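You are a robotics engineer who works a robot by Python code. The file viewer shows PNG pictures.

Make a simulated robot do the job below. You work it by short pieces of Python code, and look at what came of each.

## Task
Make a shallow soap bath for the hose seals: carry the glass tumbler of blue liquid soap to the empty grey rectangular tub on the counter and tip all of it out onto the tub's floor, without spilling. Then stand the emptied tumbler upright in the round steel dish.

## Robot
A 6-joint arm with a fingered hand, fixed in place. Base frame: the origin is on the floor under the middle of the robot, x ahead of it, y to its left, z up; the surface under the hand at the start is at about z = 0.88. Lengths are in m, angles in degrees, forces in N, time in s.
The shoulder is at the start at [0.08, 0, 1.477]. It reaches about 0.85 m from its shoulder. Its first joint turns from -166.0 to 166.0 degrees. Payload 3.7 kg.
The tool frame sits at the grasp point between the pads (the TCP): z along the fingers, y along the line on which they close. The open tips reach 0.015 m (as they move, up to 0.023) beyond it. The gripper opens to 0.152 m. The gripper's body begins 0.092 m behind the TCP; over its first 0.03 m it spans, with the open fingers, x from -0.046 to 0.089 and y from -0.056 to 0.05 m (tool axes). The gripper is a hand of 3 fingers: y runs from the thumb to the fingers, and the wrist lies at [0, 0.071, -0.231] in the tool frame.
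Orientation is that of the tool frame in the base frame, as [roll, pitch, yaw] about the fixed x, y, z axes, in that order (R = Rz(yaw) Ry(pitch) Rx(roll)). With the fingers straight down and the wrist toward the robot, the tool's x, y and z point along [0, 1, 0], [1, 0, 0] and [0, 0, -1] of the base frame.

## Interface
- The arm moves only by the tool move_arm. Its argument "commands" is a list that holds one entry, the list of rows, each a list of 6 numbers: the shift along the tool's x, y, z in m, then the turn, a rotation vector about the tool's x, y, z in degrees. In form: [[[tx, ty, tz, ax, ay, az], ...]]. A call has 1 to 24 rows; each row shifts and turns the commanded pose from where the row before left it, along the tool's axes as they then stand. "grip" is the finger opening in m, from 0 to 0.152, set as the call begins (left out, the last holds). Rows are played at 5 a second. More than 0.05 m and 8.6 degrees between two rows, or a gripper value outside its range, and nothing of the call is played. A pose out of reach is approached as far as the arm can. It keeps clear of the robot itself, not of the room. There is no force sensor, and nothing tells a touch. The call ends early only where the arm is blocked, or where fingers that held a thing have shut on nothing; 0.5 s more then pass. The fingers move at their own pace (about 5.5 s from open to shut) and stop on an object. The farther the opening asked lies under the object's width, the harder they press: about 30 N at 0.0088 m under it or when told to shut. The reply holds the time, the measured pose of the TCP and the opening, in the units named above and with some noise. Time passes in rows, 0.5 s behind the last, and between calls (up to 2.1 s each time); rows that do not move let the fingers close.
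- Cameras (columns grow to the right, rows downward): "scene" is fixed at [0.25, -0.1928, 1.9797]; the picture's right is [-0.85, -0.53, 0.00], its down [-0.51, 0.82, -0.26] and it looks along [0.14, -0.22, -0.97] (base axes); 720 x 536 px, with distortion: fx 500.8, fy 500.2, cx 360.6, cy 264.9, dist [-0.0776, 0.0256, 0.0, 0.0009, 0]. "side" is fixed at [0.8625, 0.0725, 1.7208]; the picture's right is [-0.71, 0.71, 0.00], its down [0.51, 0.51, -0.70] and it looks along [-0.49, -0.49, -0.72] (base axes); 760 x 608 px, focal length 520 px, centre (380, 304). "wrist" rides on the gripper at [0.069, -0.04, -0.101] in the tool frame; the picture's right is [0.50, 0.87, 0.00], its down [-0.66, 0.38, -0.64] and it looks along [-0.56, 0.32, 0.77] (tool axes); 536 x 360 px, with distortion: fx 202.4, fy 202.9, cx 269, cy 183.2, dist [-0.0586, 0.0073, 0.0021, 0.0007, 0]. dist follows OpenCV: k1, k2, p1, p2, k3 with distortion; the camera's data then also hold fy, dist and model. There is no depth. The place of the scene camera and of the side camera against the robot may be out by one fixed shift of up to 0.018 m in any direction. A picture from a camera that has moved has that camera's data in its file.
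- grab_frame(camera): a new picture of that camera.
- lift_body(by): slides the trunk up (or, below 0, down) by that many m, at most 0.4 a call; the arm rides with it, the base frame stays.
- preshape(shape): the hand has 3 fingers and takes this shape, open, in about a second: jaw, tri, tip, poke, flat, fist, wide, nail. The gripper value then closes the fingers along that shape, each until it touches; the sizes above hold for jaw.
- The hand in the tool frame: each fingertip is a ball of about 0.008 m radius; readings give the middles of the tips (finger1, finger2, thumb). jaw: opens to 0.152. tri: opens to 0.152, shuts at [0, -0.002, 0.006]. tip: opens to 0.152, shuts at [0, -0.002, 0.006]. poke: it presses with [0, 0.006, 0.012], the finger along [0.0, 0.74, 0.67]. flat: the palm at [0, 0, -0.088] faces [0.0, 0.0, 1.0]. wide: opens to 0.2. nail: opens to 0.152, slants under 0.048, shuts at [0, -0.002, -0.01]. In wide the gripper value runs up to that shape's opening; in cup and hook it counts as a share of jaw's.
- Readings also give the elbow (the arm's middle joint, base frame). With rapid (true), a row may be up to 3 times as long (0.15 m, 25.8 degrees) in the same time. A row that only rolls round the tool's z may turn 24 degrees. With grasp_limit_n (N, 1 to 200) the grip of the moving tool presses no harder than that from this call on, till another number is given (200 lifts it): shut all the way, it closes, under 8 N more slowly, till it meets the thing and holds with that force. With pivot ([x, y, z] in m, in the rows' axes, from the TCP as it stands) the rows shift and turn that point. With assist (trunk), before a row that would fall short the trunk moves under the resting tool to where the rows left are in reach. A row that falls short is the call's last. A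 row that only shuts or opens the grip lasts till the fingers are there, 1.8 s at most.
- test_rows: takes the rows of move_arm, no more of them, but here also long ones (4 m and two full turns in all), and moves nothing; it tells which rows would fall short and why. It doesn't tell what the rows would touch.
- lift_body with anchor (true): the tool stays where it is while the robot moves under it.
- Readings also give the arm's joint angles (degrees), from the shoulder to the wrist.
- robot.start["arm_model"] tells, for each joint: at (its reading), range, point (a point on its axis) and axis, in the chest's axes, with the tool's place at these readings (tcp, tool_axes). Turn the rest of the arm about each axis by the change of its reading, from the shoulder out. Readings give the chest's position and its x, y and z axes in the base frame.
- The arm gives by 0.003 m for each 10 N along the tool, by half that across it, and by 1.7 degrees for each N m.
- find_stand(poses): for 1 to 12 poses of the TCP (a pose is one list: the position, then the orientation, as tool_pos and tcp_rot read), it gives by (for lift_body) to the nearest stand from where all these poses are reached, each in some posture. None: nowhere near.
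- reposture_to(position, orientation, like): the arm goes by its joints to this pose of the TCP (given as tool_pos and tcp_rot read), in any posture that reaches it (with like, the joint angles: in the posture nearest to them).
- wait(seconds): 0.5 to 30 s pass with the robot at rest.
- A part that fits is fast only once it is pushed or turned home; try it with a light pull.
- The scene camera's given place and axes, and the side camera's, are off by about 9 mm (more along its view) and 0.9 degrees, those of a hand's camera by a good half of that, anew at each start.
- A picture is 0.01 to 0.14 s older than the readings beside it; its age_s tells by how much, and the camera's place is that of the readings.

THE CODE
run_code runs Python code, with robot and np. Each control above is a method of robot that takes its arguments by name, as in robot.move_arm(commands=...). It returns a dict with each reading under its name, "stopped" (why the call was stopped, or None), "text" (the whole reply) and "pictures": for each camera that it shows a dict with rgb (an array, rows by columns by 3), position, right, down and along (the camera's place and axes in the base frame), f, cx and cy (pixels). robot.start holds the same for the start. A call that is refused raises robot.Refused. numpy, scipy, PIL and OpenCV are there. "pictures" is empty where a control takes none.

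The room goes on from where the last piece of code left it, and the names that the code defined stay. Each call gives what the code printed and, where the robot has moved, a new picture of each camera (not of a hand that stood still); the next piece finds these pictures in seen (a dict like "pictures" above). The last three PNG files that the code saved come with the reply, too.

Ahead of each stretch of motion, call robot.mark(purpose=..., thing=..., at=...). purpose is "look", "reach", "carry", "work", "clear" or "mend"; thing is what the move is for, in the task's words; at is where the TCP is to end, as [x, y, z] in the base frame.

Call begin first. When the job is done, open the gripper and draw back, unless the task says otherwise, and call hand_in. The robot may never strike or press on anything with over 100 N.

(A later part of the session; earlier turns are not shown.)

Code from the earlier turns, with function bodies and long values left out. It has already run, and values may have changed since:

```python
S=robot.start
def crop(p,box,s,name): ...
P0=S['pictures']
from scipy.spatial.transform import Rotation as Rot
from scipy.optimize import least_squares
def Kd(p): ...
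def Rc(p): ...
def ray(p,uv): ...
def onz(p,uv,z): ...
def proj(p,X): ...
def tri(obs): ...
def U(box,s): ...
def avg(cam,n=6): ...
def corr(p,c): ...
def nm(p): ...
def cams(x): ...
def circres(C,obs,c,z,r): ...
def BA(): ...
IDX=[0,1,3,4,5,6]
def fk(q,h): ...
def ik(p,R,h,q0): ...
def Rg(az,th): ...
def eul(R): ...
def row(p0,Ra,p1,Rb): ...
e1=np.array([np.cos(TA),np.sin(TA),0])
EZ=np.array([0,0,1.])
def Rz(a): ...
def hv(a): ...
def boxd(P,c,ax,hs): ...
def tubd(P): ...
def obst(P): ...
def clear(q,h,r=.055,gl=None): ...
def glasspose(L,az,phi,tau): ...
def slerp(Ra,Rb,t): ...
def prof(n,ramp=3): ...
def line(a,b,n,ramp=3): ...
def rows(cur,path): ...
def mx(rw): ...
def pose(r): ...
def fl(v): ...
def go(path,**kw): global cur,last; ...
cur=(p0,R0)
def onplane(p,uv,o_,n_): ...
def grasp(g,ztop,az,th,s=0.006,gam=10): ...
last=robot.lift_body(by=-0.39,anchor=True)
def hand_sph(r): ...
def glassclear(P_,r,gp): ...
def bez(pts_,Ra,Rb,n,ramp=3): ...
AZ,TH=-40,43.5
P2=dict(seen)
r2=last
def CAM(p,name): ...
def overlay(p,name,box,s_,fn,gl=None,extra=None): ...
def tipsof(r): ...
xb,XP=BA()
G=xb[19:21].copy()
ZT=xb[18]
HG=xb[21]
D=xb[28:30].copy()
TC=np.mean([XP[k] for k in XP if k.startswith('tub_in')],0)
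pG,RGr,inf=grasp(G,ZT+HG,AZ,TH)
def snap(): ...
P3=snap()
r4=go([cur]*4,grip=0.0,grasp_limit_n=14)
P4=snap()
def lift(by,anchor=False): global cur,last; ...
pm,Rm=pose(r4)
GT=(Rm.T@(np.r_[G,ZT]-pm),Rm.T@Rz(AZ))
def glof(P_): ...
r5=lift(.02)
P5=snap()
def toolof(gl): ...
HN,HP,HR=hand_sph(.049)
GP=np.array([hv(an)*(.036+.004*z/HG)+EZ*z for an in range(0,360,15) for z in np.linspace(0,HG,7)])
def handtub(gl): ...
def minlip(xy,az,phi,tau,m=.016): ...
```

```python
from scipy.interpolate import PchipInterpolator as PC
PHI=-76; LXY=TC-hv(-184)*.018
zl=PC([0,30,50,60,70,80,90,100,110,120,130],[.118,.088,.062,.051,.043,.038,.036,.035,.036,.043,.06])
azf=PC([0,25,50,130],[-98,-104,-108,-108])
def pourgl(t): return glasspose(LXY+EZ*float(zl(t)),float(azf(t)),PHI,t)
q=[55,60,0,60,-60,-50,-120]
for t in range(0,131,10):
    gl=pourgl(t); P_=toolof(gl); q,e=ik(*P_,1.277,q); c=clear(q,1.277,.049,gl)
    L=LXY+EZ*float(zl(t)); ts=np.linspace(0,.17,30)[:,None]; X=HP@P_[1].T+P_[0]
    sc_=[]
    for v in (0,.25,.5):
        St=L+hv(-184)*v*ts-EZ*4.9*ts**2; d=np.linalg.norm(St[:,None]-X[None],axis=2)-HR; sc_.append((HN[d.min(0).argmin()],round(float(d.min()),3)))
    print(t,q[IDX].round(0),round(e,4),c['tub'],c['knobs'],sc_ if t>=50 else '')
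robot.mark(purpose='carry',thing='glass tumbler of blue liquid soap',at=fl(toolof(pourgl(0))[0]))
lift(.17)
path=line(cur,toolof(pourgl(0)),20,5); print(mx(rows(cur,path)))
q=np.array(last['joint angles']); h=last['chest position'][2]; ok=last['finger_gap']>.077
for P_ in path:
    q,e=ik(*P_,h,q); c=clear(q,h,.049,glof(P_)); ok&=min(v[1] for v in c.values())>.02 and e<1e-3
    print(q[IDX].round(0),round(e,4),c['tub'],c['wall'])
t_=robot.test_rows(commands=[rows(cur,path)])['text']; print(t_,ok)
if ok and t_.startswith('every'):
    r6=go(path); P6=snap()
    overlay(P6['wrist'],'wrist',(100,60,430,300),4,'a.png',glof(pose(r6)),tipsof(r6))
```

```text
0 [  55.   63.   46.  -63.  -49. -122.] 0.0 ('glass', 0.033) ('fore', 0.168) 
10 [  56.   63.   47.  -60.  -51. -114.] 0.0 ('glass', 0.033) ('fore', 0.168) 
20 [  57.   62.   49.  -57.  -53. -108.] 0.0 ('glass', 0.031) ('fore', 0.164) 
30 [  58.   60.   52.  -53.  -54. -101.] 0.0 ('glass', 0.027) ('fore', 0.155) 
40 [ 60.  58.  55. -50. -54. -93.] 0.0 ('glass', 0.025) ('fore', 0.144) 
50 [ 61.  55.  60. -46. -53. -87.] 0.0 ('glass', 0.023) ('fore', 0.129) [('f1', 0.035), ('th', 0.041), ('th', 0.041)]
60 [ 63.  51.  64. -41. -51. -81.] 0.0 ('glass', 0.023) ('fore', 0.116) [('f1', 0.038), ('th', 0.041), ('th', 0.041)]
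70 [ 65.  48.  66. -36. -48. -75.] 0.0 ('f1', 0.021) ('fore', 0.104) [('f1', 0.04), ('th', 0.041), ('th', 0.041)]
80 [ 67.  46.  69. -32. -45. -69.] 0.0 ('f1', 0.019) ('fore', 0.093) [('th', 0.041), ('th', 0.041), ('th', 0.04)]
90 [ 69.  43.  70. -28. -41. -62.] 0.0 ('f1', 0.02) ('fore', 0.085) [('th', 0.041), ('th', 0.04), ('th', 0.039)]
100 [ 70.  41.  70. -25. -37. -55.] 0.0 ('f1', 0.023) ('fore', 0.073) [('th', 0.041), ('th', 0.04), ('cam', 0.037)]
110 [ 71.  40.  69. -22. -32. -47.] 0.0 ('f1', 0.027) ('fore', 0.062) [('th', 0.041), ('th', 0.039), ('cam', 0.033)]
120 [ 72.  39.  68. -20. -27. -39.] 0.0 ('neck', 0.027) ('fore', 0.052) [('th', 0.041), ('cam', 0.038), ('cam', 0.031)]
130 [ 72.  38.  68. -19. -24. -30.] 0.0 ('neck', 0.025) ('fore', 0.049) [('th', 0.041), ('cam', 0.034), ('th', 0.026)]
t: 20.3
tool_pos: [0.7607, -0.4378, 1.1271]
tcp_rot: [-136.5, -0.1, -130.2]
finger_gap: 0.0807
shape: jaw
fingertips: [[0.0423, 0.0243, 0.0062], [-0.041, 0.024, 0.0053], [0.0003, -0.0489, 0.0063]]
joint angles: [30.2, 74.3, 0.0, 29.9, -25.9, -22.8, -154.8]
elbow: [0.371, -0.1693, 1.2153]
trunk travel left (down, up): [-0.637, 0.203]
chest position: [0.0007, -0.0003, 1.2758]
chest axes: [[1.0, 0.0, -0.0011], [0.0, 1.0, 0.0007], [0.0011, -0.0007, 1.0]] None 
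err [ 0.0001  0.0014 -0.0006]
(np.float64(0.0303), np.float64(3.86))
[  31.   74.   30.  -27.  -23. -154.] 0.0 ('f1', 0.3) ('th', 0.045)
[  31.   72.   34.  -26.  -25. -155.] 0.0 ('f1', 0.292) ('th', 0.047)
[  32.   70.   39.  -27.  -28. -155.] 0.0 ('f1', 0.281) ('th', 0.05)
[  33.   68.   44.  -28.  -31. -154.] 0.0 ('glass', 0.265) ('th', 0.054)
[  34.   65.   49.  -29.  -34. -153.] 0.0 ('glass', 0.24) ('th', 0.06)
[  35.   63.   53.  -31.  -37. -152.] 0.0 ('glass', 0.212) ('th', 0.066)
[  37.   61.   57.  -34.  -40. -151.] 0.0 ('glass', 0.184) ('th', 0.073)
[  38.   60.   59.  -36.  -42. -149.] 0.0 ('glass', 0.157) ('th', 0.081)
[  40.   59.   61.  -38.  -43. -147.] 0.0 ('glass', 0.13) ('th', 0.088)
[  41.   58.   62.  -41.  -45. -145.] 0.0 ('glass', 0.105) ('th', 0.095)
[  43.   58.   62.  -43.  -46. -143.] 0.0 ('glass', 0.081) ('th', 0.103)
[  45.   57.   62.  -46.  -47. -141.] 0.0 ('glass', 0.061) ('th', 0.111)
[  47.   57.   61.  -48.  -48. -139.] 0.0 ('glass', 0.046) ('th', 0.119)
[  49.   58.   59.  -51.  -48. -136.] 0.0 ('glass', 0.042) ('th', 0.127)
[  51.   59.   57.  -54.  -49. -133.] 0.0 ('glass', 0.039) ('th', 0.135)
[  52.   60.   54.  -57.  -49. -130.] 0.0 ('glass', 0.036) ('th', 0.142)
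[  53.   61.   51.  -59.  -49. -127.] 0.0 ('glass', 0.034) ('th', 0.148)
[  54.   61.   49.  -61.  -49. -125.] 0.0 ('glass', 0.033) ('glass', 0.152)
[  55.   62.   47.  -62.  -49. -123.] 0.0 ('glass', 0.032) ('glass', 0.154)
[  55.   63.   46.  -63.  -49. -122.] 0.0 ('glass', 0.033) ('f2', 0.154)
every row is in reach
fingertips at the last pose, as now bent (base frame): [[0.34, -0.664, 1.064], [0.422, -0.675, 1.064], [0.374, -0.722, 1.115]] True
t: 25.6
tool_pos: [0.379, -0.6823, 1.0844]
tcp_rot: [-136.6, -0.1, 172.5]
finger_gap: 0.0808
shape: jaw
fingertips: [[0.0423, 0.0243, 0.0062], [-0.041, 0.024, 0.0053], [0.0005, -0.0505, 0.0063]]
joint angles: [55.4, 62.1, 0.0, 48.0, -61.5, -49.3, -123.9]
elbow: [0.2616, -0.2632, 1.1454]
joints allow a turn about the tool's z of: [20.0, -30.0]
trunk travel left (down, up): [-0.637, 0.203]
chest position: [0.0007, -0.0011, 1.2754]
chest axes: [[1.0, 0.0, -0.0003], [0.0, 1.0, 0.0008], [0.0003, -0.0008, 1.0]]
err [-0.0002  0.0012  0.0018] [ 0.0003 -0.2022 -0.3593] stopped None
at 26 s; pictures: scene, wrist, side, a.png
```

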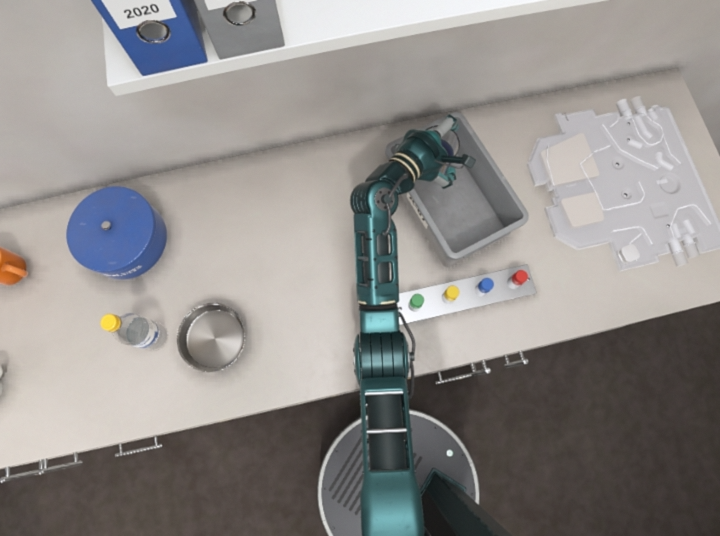

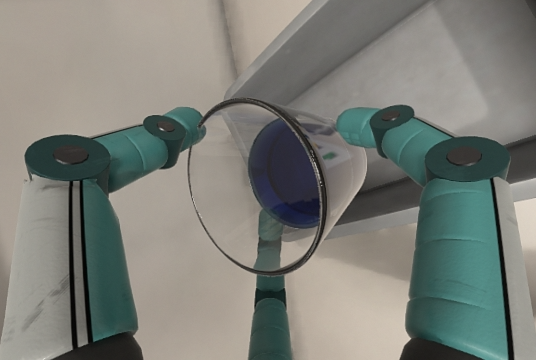

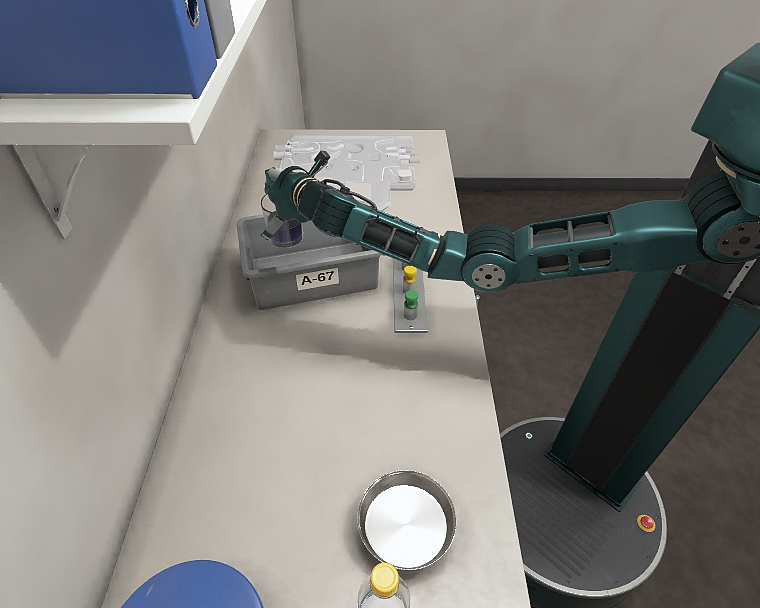

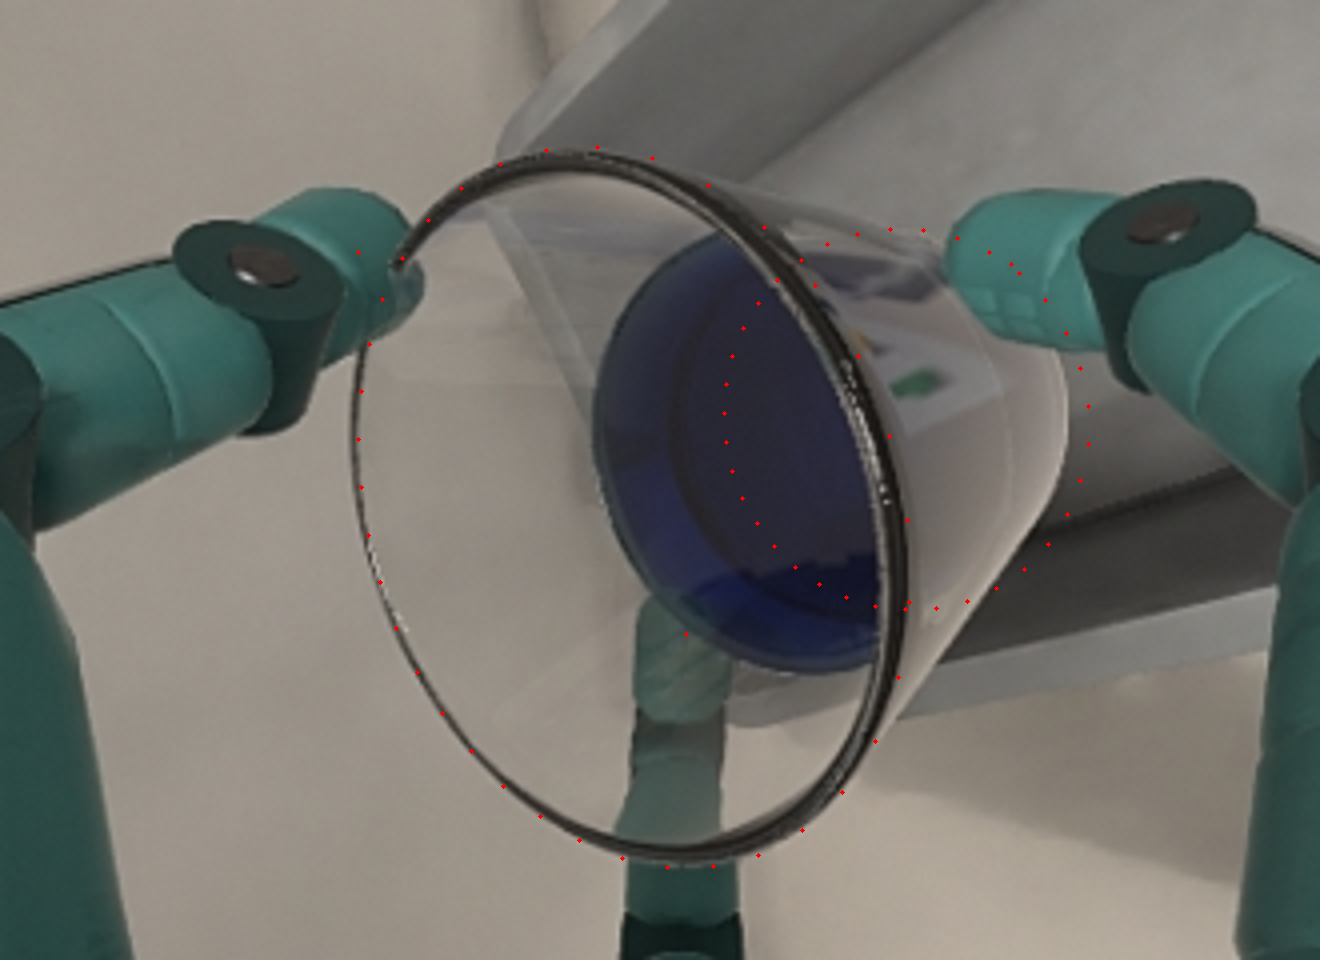

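```python
ta=np.cumsum([1.5,3,4.5,5.5,5.5,5.5,5.5,5,4,3.5,3,2.5,2,1.7,1.5,1.4,1.3,1.3,1.3,1.3,1.2]); print(ta)
path=[toolof(pourgl(t)) for t in ta]
t_=robot.test_rows(commands=[rows(cur,[toolof(pourgl(t)) for t in range(6,127,6)])])['text']; print(t_,mx(rows(cur,path)))
TUBP=[XP[k] for k in XP if k.startswith('tub_in')]
if t_.startswith('every'):
    robot.mark(purpose='work',thing='pour the blue liquid soap into the grey tub',at=fl(toolof(pourgl(118))[0]))
    r7=go(path); P7=snap(); tau=ta[-1]
    overlay(P7['wrist'],'wrist',(0,0,536,360),3,'a.png',glof(pose(r7)),TUBP)
    crop(P7['side'],(220,150,440,340),5,'b.png')
```

```text
[ 1.5  4.5  9.  14.5 20.  25.5 31.  36.  40.  43.5 46.5 49.  51.  52.7
 54.2 55.6 56.9 58.2 59.5 60.8 62. ]
every row is in reach
fingertips at the last pose, as now bent (base frame): [[0.383, -0.667, 1.084], [0.335, -0.684, 1.149], [0.322, -0.726, 1.076]] (np.float64(0.0026), np.float64(5.66))
t: 30.3
tool_pos: [0.387, -0.6907, 1.0672]
tcp_rot: [-161.4, 59.0, 148.1]
finger_gap: 0.0796
shape: jaw
fingertips: [[0.0425, 0.0256, 0.0065], [-0.04, 0.0233, 0.006], [-0.0004, -0.0481, 0.0058]]
joint angles: [63.6, 50.7, 0.0, 65.2, -39.4, -51.0, -80.9]
elbow: [0.2052, -0.2546, 1.088]
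joints allow a turn about the tool's z of: [280.0, -50.0]
trunk travel left (down, up): [-0.637, 0.203]
chest position: [0.0008, -0.0012, 1.2754]
chest axes: [[1.0, 0.0, -0.0004], [0.0, 1.0, 0.0008], [0.0004, -0.0008, 1.0]]
err [0.001  0.0002 0.0018] [-0.3966  0.0095  0.0538] stopped None
at 31 s; pictures: scene, wrist, side, a.png, b.png
```

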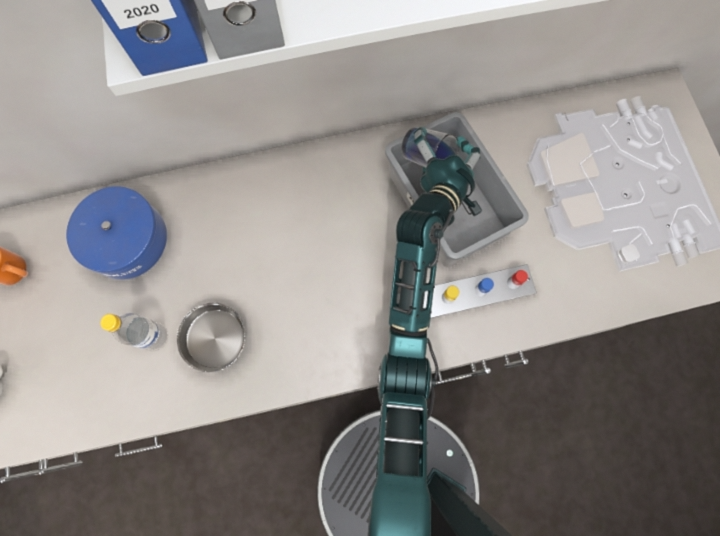

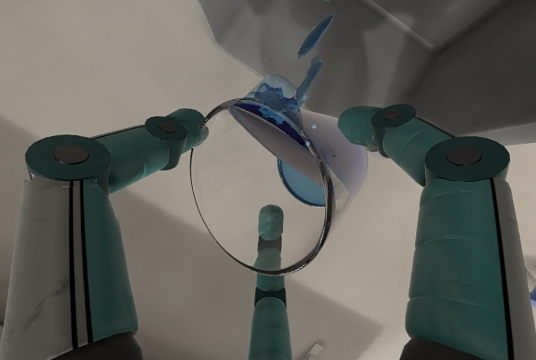

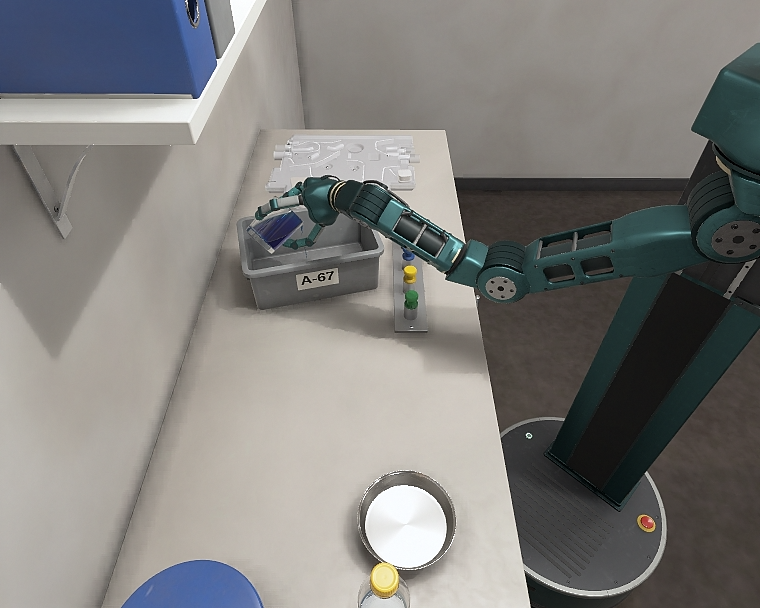

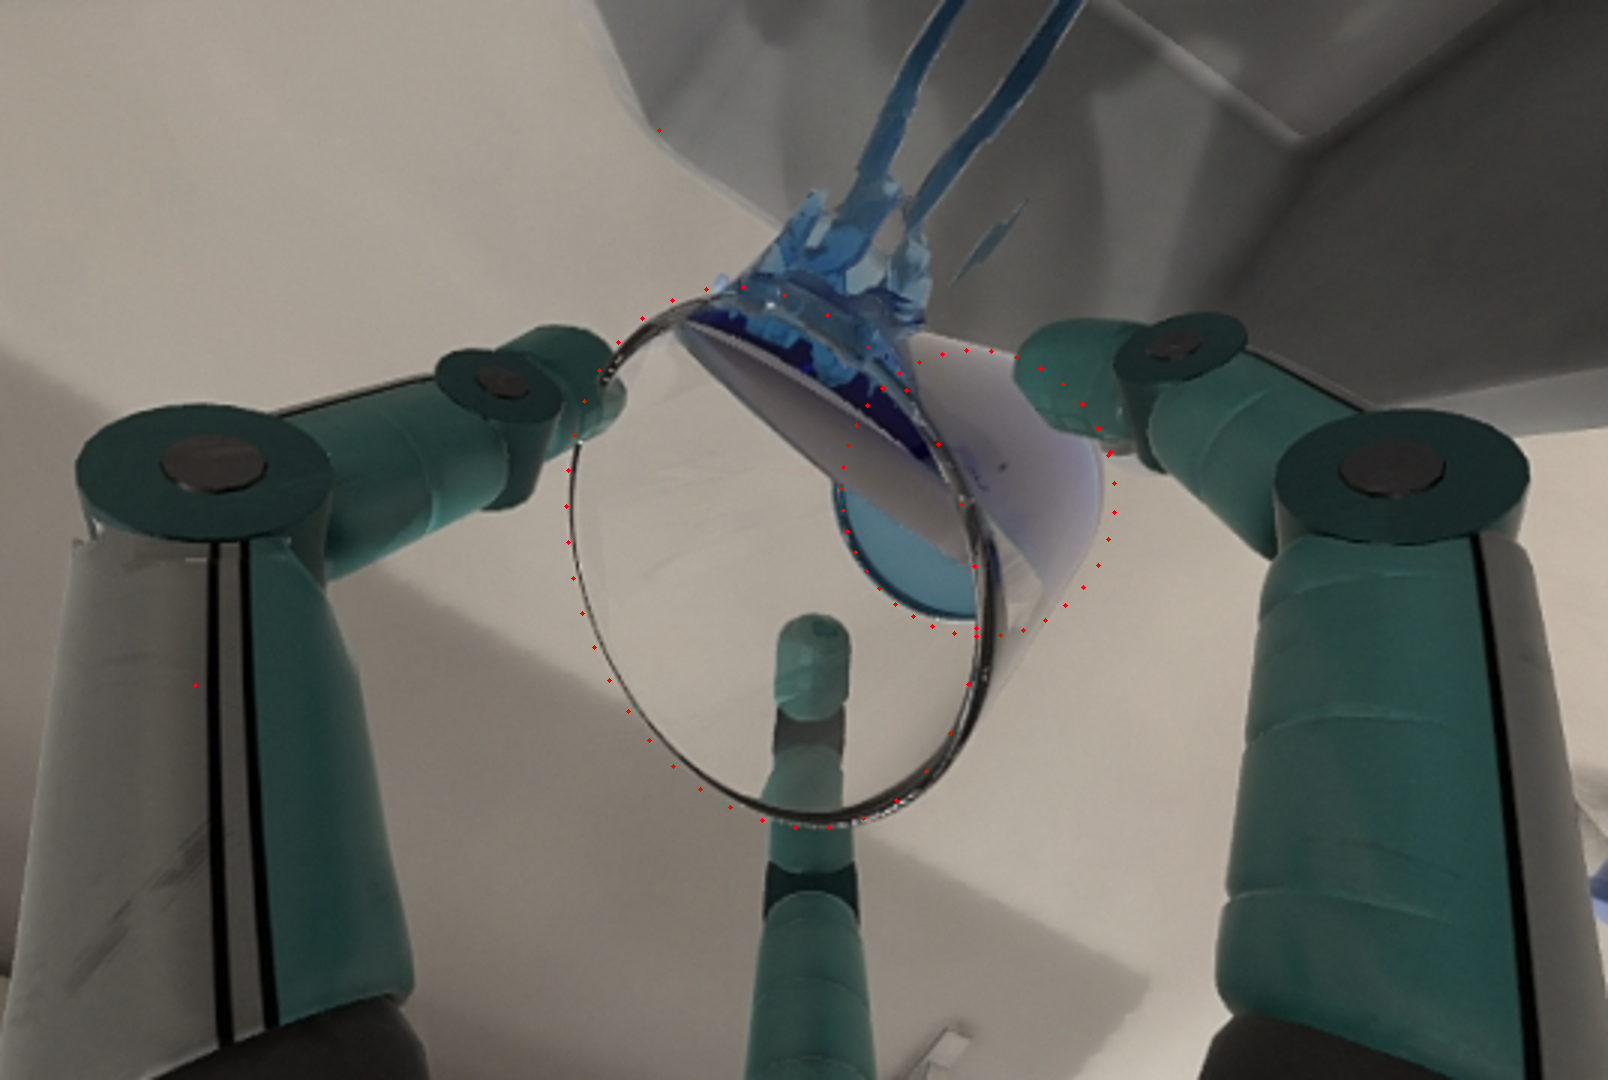

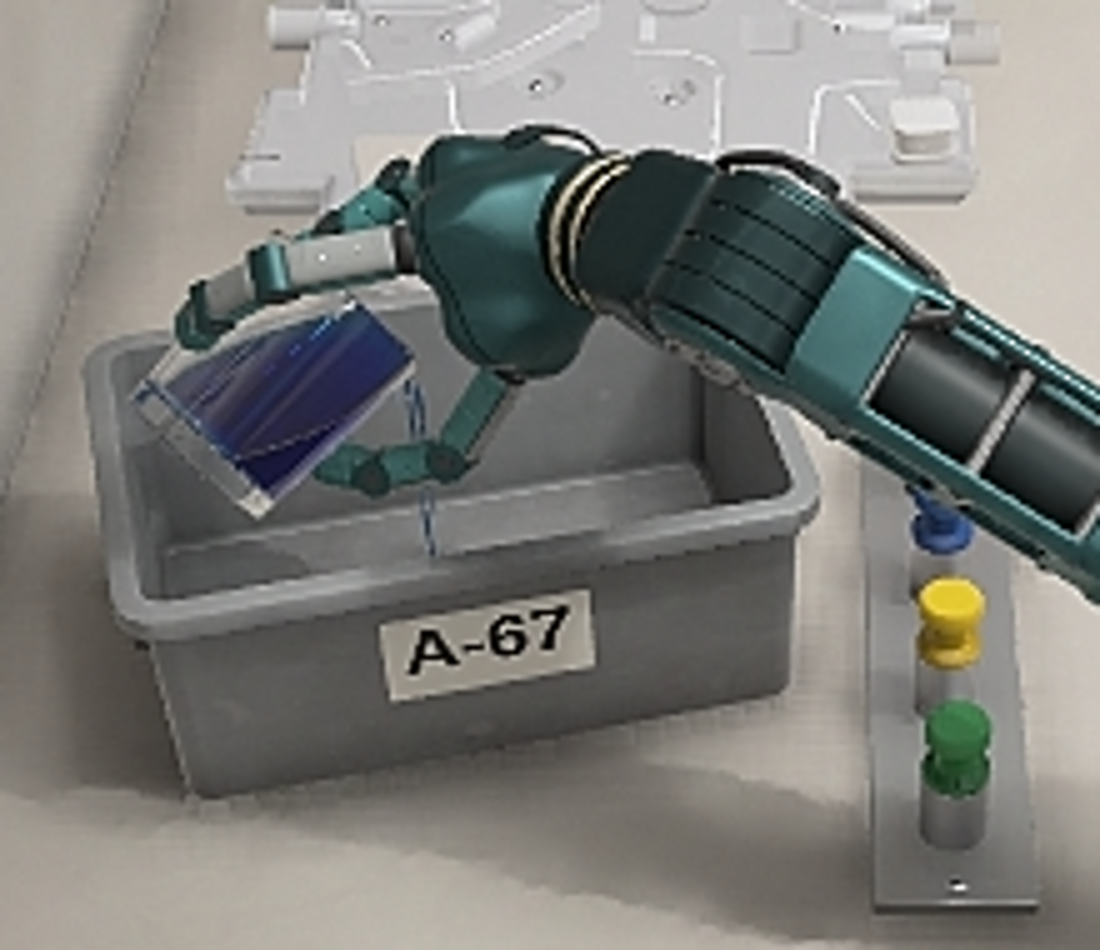

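```python
ta=tau+np.cumsum(np.linspace(1.0,1.7,24)); print(ta[-1])
r8=go([toolof(pourgl(t)) for t in ta]); P8=snap(); tau=ta[-1]
overlay(P8['wrist'],'wrist',(0,0,536,360),3,'a.png',glof(pose(r8)),TUBP)
crop(P8['side'],(220,150,440,340),5,'b.png')
```

```text
94.4
t: 39.0
tool_pos: [0.3681, -0.6896, 1.0769]
tcp_rot: [116.4, 75.5, 69.8]
finger_gap: 0.0796
shape: jaw
fingertips: [[0.0425, 0.0256, 0.0065], [-0.04, 0.0233, 0.006], [-0.0004, -0.0481, 0.0058]]
joint angles: [69.3, 42.4, 0.0, 71.0, -25.6, -40.0, -60.0]
elbow: [0.1712, -0.2417, 1.0484]
joints allow a turn about the tool's z of: [280.0, -30.0]
trunk travel left (down, up): [-0.637, 0.203]
chest position: [0.0006, -0.0009, 1.2754]
chest axes: [[1.0, 0.0, -0.0003], [0.0, 1.0, 0.0006], [0.0003, -0.0006, 1.0]]
err [-0.0005  0.0001  0.0031] [-0.2306  0.2016 -0.1726] stopped None
at 39 s; pictures: scene, wrist, side, a.png, b.png
```

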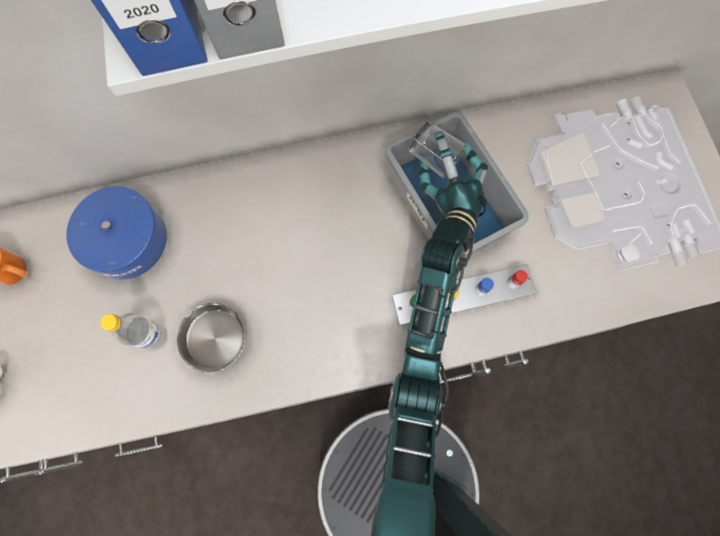

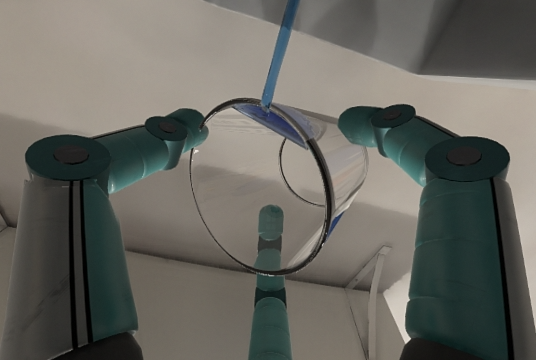

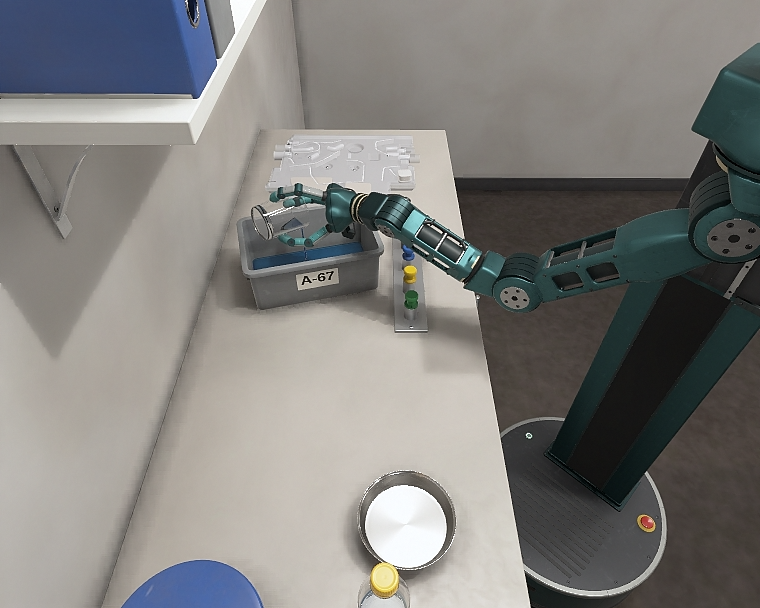

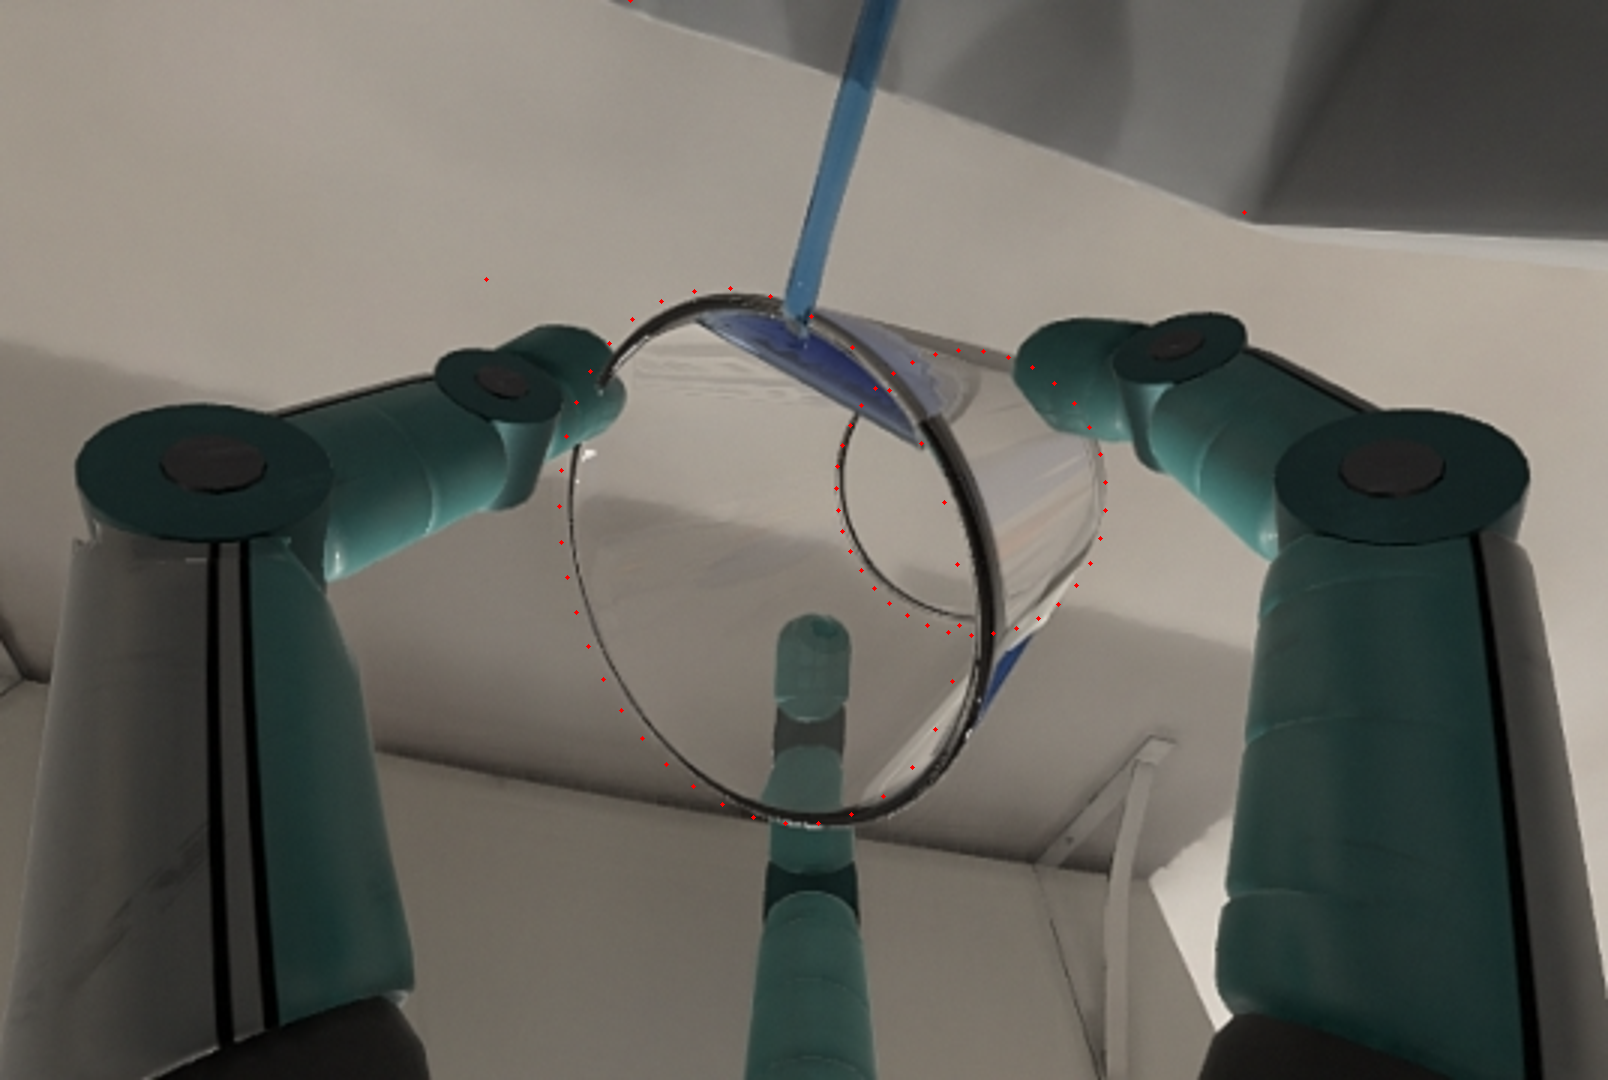

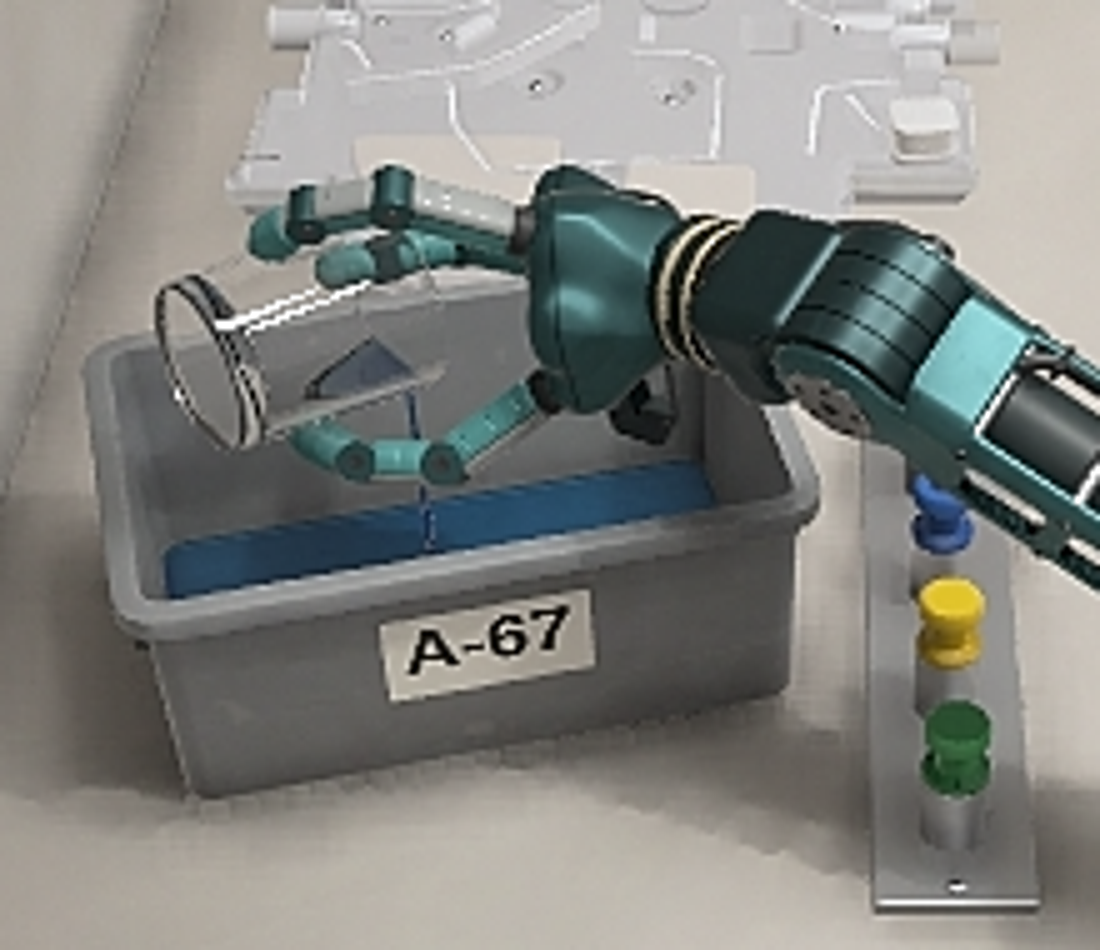

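```python
ta=tau+(122-tau)*prof(11,2)
r9=go([toolof(pourgl(t)) for t in ta]); tau=ta[-1]
Pa=robot.grab_frame(camera='wrist')['pictures']['wrist']
last=robot.wait(seconds=3); P9=snap()
crop(Pa,(160,0,400,290),3,'a.png'); crop(P9['wrist'],(160,0,400,290),3,'c.png')
crop(P9['side'],(220,150,440,340),5,'b.png')
```

```text
t: 41.7
tool_pos: [0.3459, -0.6868, 1.0965]
tcp_rot: [64.6, 55.5, 21.3]
finger_gap: 0.0796
shape: jaw
fingertips: [[0.0425, 0.0256, 0.0065], [-0.04, 0.0233, 0.006], [-0.0004, -0.0481, 0.0058]]
joint angles: [72.2, 38.3, 0.0, 69.4, -18.8, -27.2, -38.4]
elbow: [0.1517, -0.2271, 1.0295]
joints allow a turn about the tool's z of: [130.0, -10.0]
trunk travel left (down, up): [-0.637, 0.203]
chest position: [0.0006, -0.001, 1.2754]
chest axes: [[1.0, 0.0, -0.0002], [0.0, 1.0, 0.0007], [0.0002, -0.0007, 1.0]]
err [-0.0003  0.0013  0.0038] [-0.0491  0.1764 -0.018 ] stopped None
at 45 s; pictures: scene, wrist, side, a.png, c.png, b.png
```

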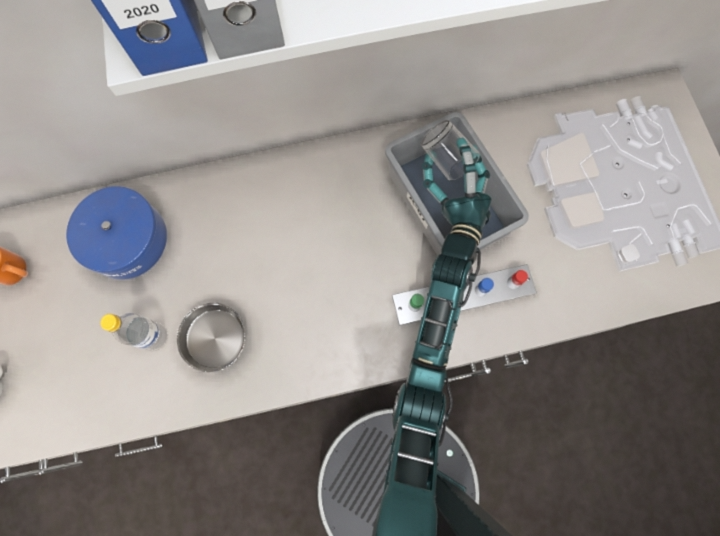

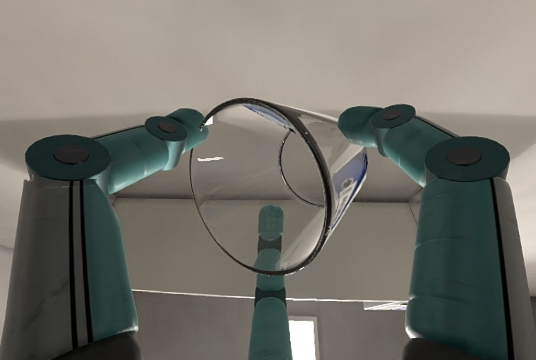

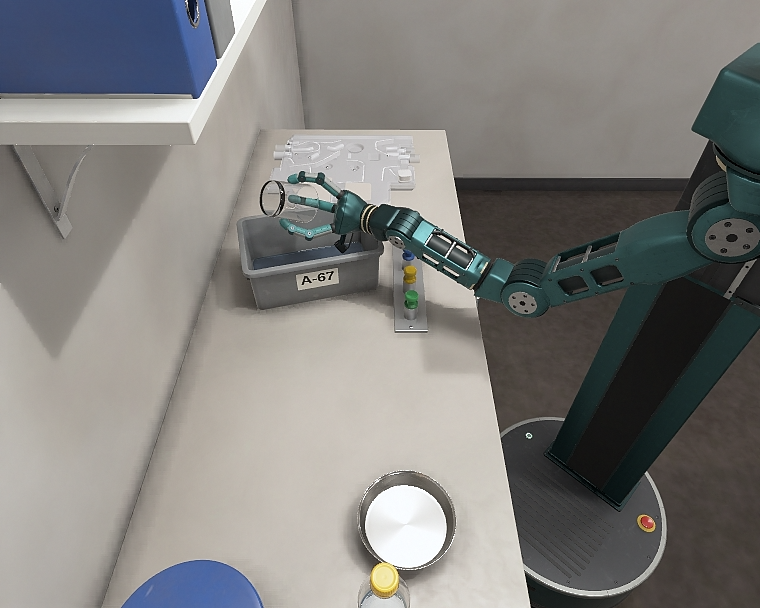

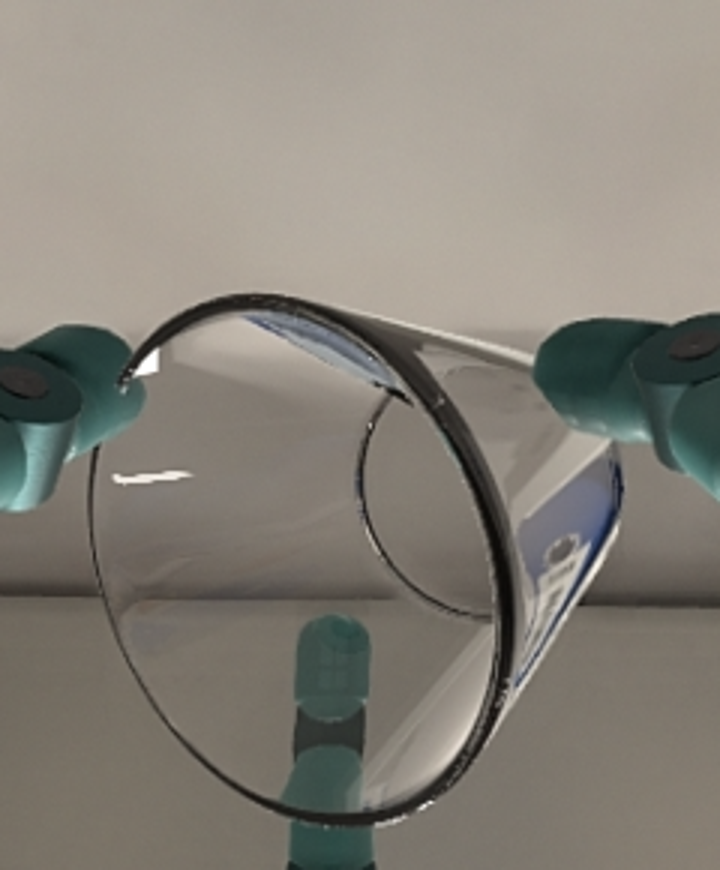

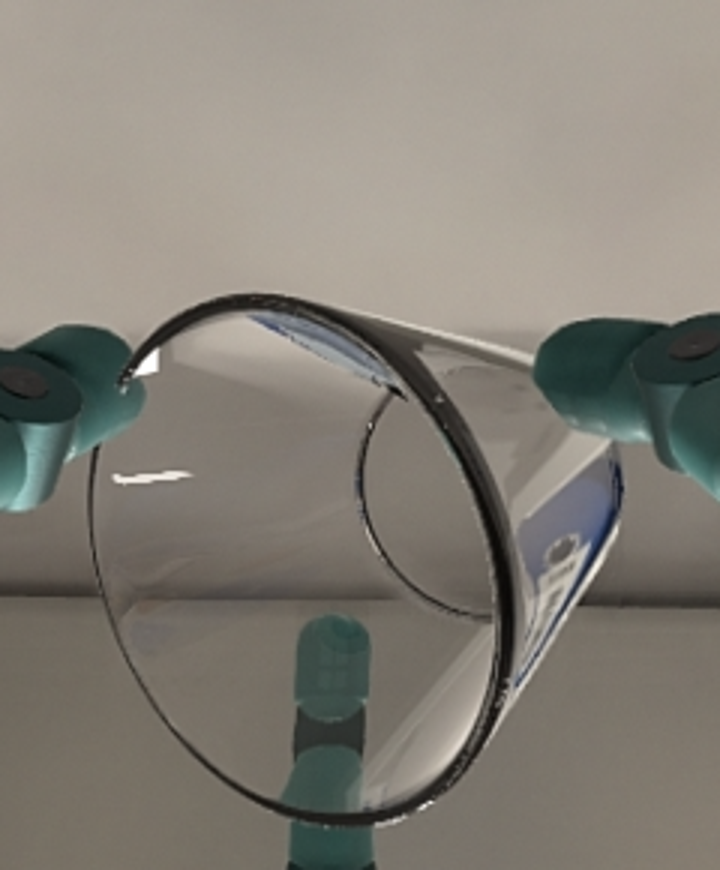

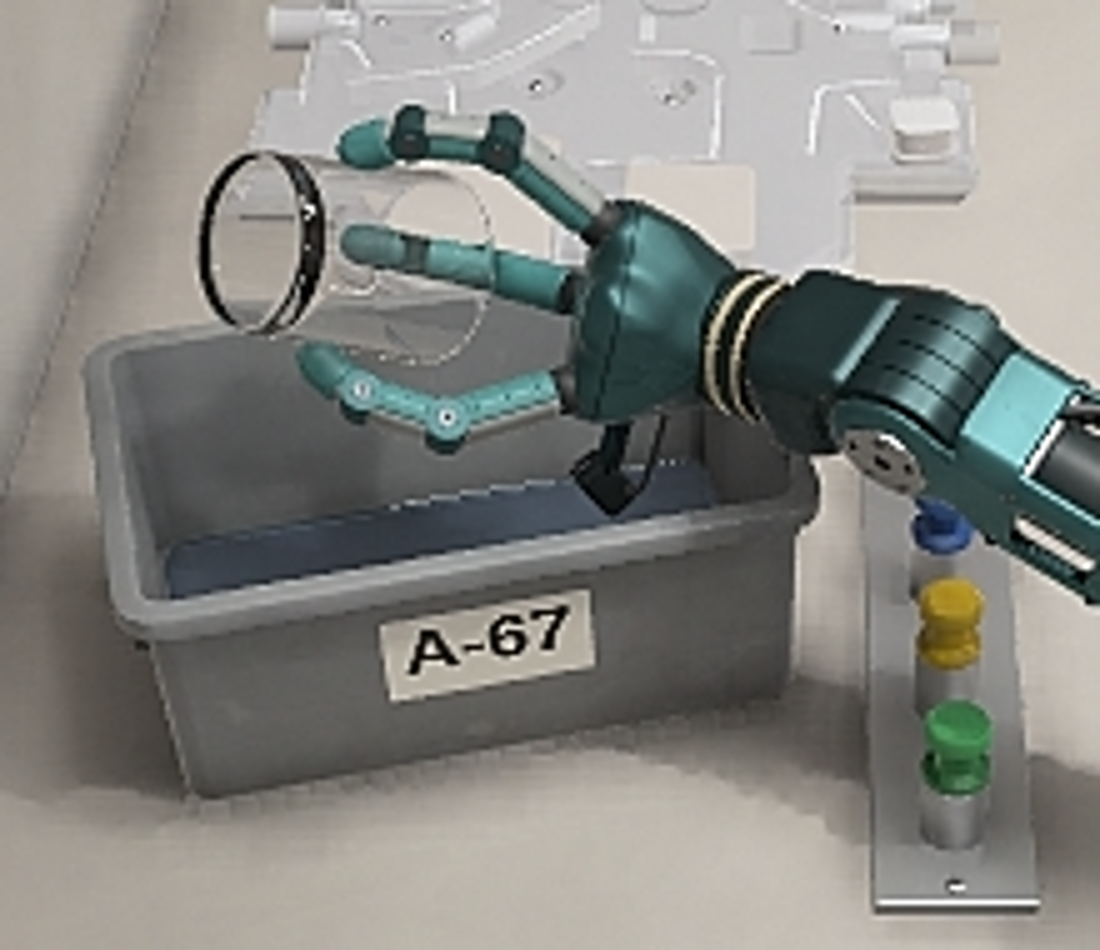

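```python
from scipy.ndimage import map_coordinates, gaussian_filter
# wrist camera in the tool frame (mean over settled pictures)
Ls=[]
for P_,r_ in [(P0,S),(P2,r2),(P3,r3),(P4,r4),(P5,r5)]:
    p_,R_=pose(r_); c=CAM(P_['wrist'],'wrist'); Ls.append((R_.T@(c['position']-p_),R_.T@Rc(c)))
WC=dict(P0['wrist']); WC['position']=np.mean([l[0] for l in Ls],0); WC['right'],WC['down'],WC['along']=Rot.from_matrix([l[1] for l in Ls]).mean().as_matrix().T
piv=np.array([0,.0243,.006])
def gtof(x):
    Rx=Rot.from_rotvec(GT[1]@np.array([x[0],x[1],0])).as_matrix(); return piv+Rx@(GT[0]-piv)+x[2:5],Rx@GT[1]
def rimpts(img):
    g=gaussian_filter(img.astype(float).mean(2),.8); out=[]
    an=np.arange(25,336,5); X=np.array([GT[0]+GT[1]@(hv(a_)*.0386+EZ*HG) for a_ in an]); uv=proj(WC,X)
    tn=np.gradient(uv,axis=0); nr=np.c_[tn[:,1],-tn[:,0]]; nr/=np.linalg.norm(nr,axis=1)[:,None]; ss=np.arange(-9,9,.1)
    for u_,n_ in zip(uv,nr):
        f_=lambda o:map_coordinates(g,(u_[None]+(ss+o)[:,None]*n_).T[::-1],order=1)
        v=f_(0)-np.minimum(f_(4),f_(-4)); i=v.argmin()
        if v[i]<-12: out.append(u_+ss[i]*n_)
    return np.array(out)
def fitg(img,x0,sig):
    uv=rimpts(img); rs=[ray(WC,u_) for u_ in uv]
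    def f(x):
        gp,gR=gtof(x); c=gp+gR[:,2]*HG
        return np.r_[[(np.linalg.norm(o+v*((c-o)@gR[:,2])/(v@gR[:,2])-c)-.0386)/.0003 for o,v in rs],(x-x0)/sig]
    so=least_squares(f,x0,loss='soft_l1',x_scale=.01); return so.x,len(uv),so.cost
x3,n_,c_=fitg(P3['wrist']['rgb'],np.zeros(5),np.array([.05,.05,.003,.003,.003])); print('P3',np.degrees(x3[:2]),x3[2:],n_,c_)
for nme,P_ in [('P4',P4),('P5',P5),('P6',P6),('P8',P8),('P9',P9)]:
    x9,n_,c_=fitg(P_['wrist']['rgb'],x3,np.array([.1,.1,.0005,.0005,.0005])); print(nme,np.degrees((x9-x3)[:2]),(x9-x3)[2:],n_,round(c_,1))
GT0=GT; GTn=gtof(x9-x3)
```

```text
P3 [ 1.1539 -0.7099] [-0.0031 -0.0006  0.0026] 59 37.29921907776368
P4 [ 0.0682 -0.9465] [-0.0002  0.0001 -0.0003] 58 34.4
P5 [-0.1001 -1.86  ] [-0.0002  0.0006  0.0004] 52 23.0
P6 [ 0.0812 -1.3497] [-0.0001  0.0007  0.0004] 63 14.5
P8 [-1.0666 -2.2402] [0.0017 0.0012 0.0003] 60 36.8
P9 [-0.969  -2.2849] [0.0014 0.0013 0.0004] 60 15.9
at 45 s; pictures: none, as the robot has not moved
```

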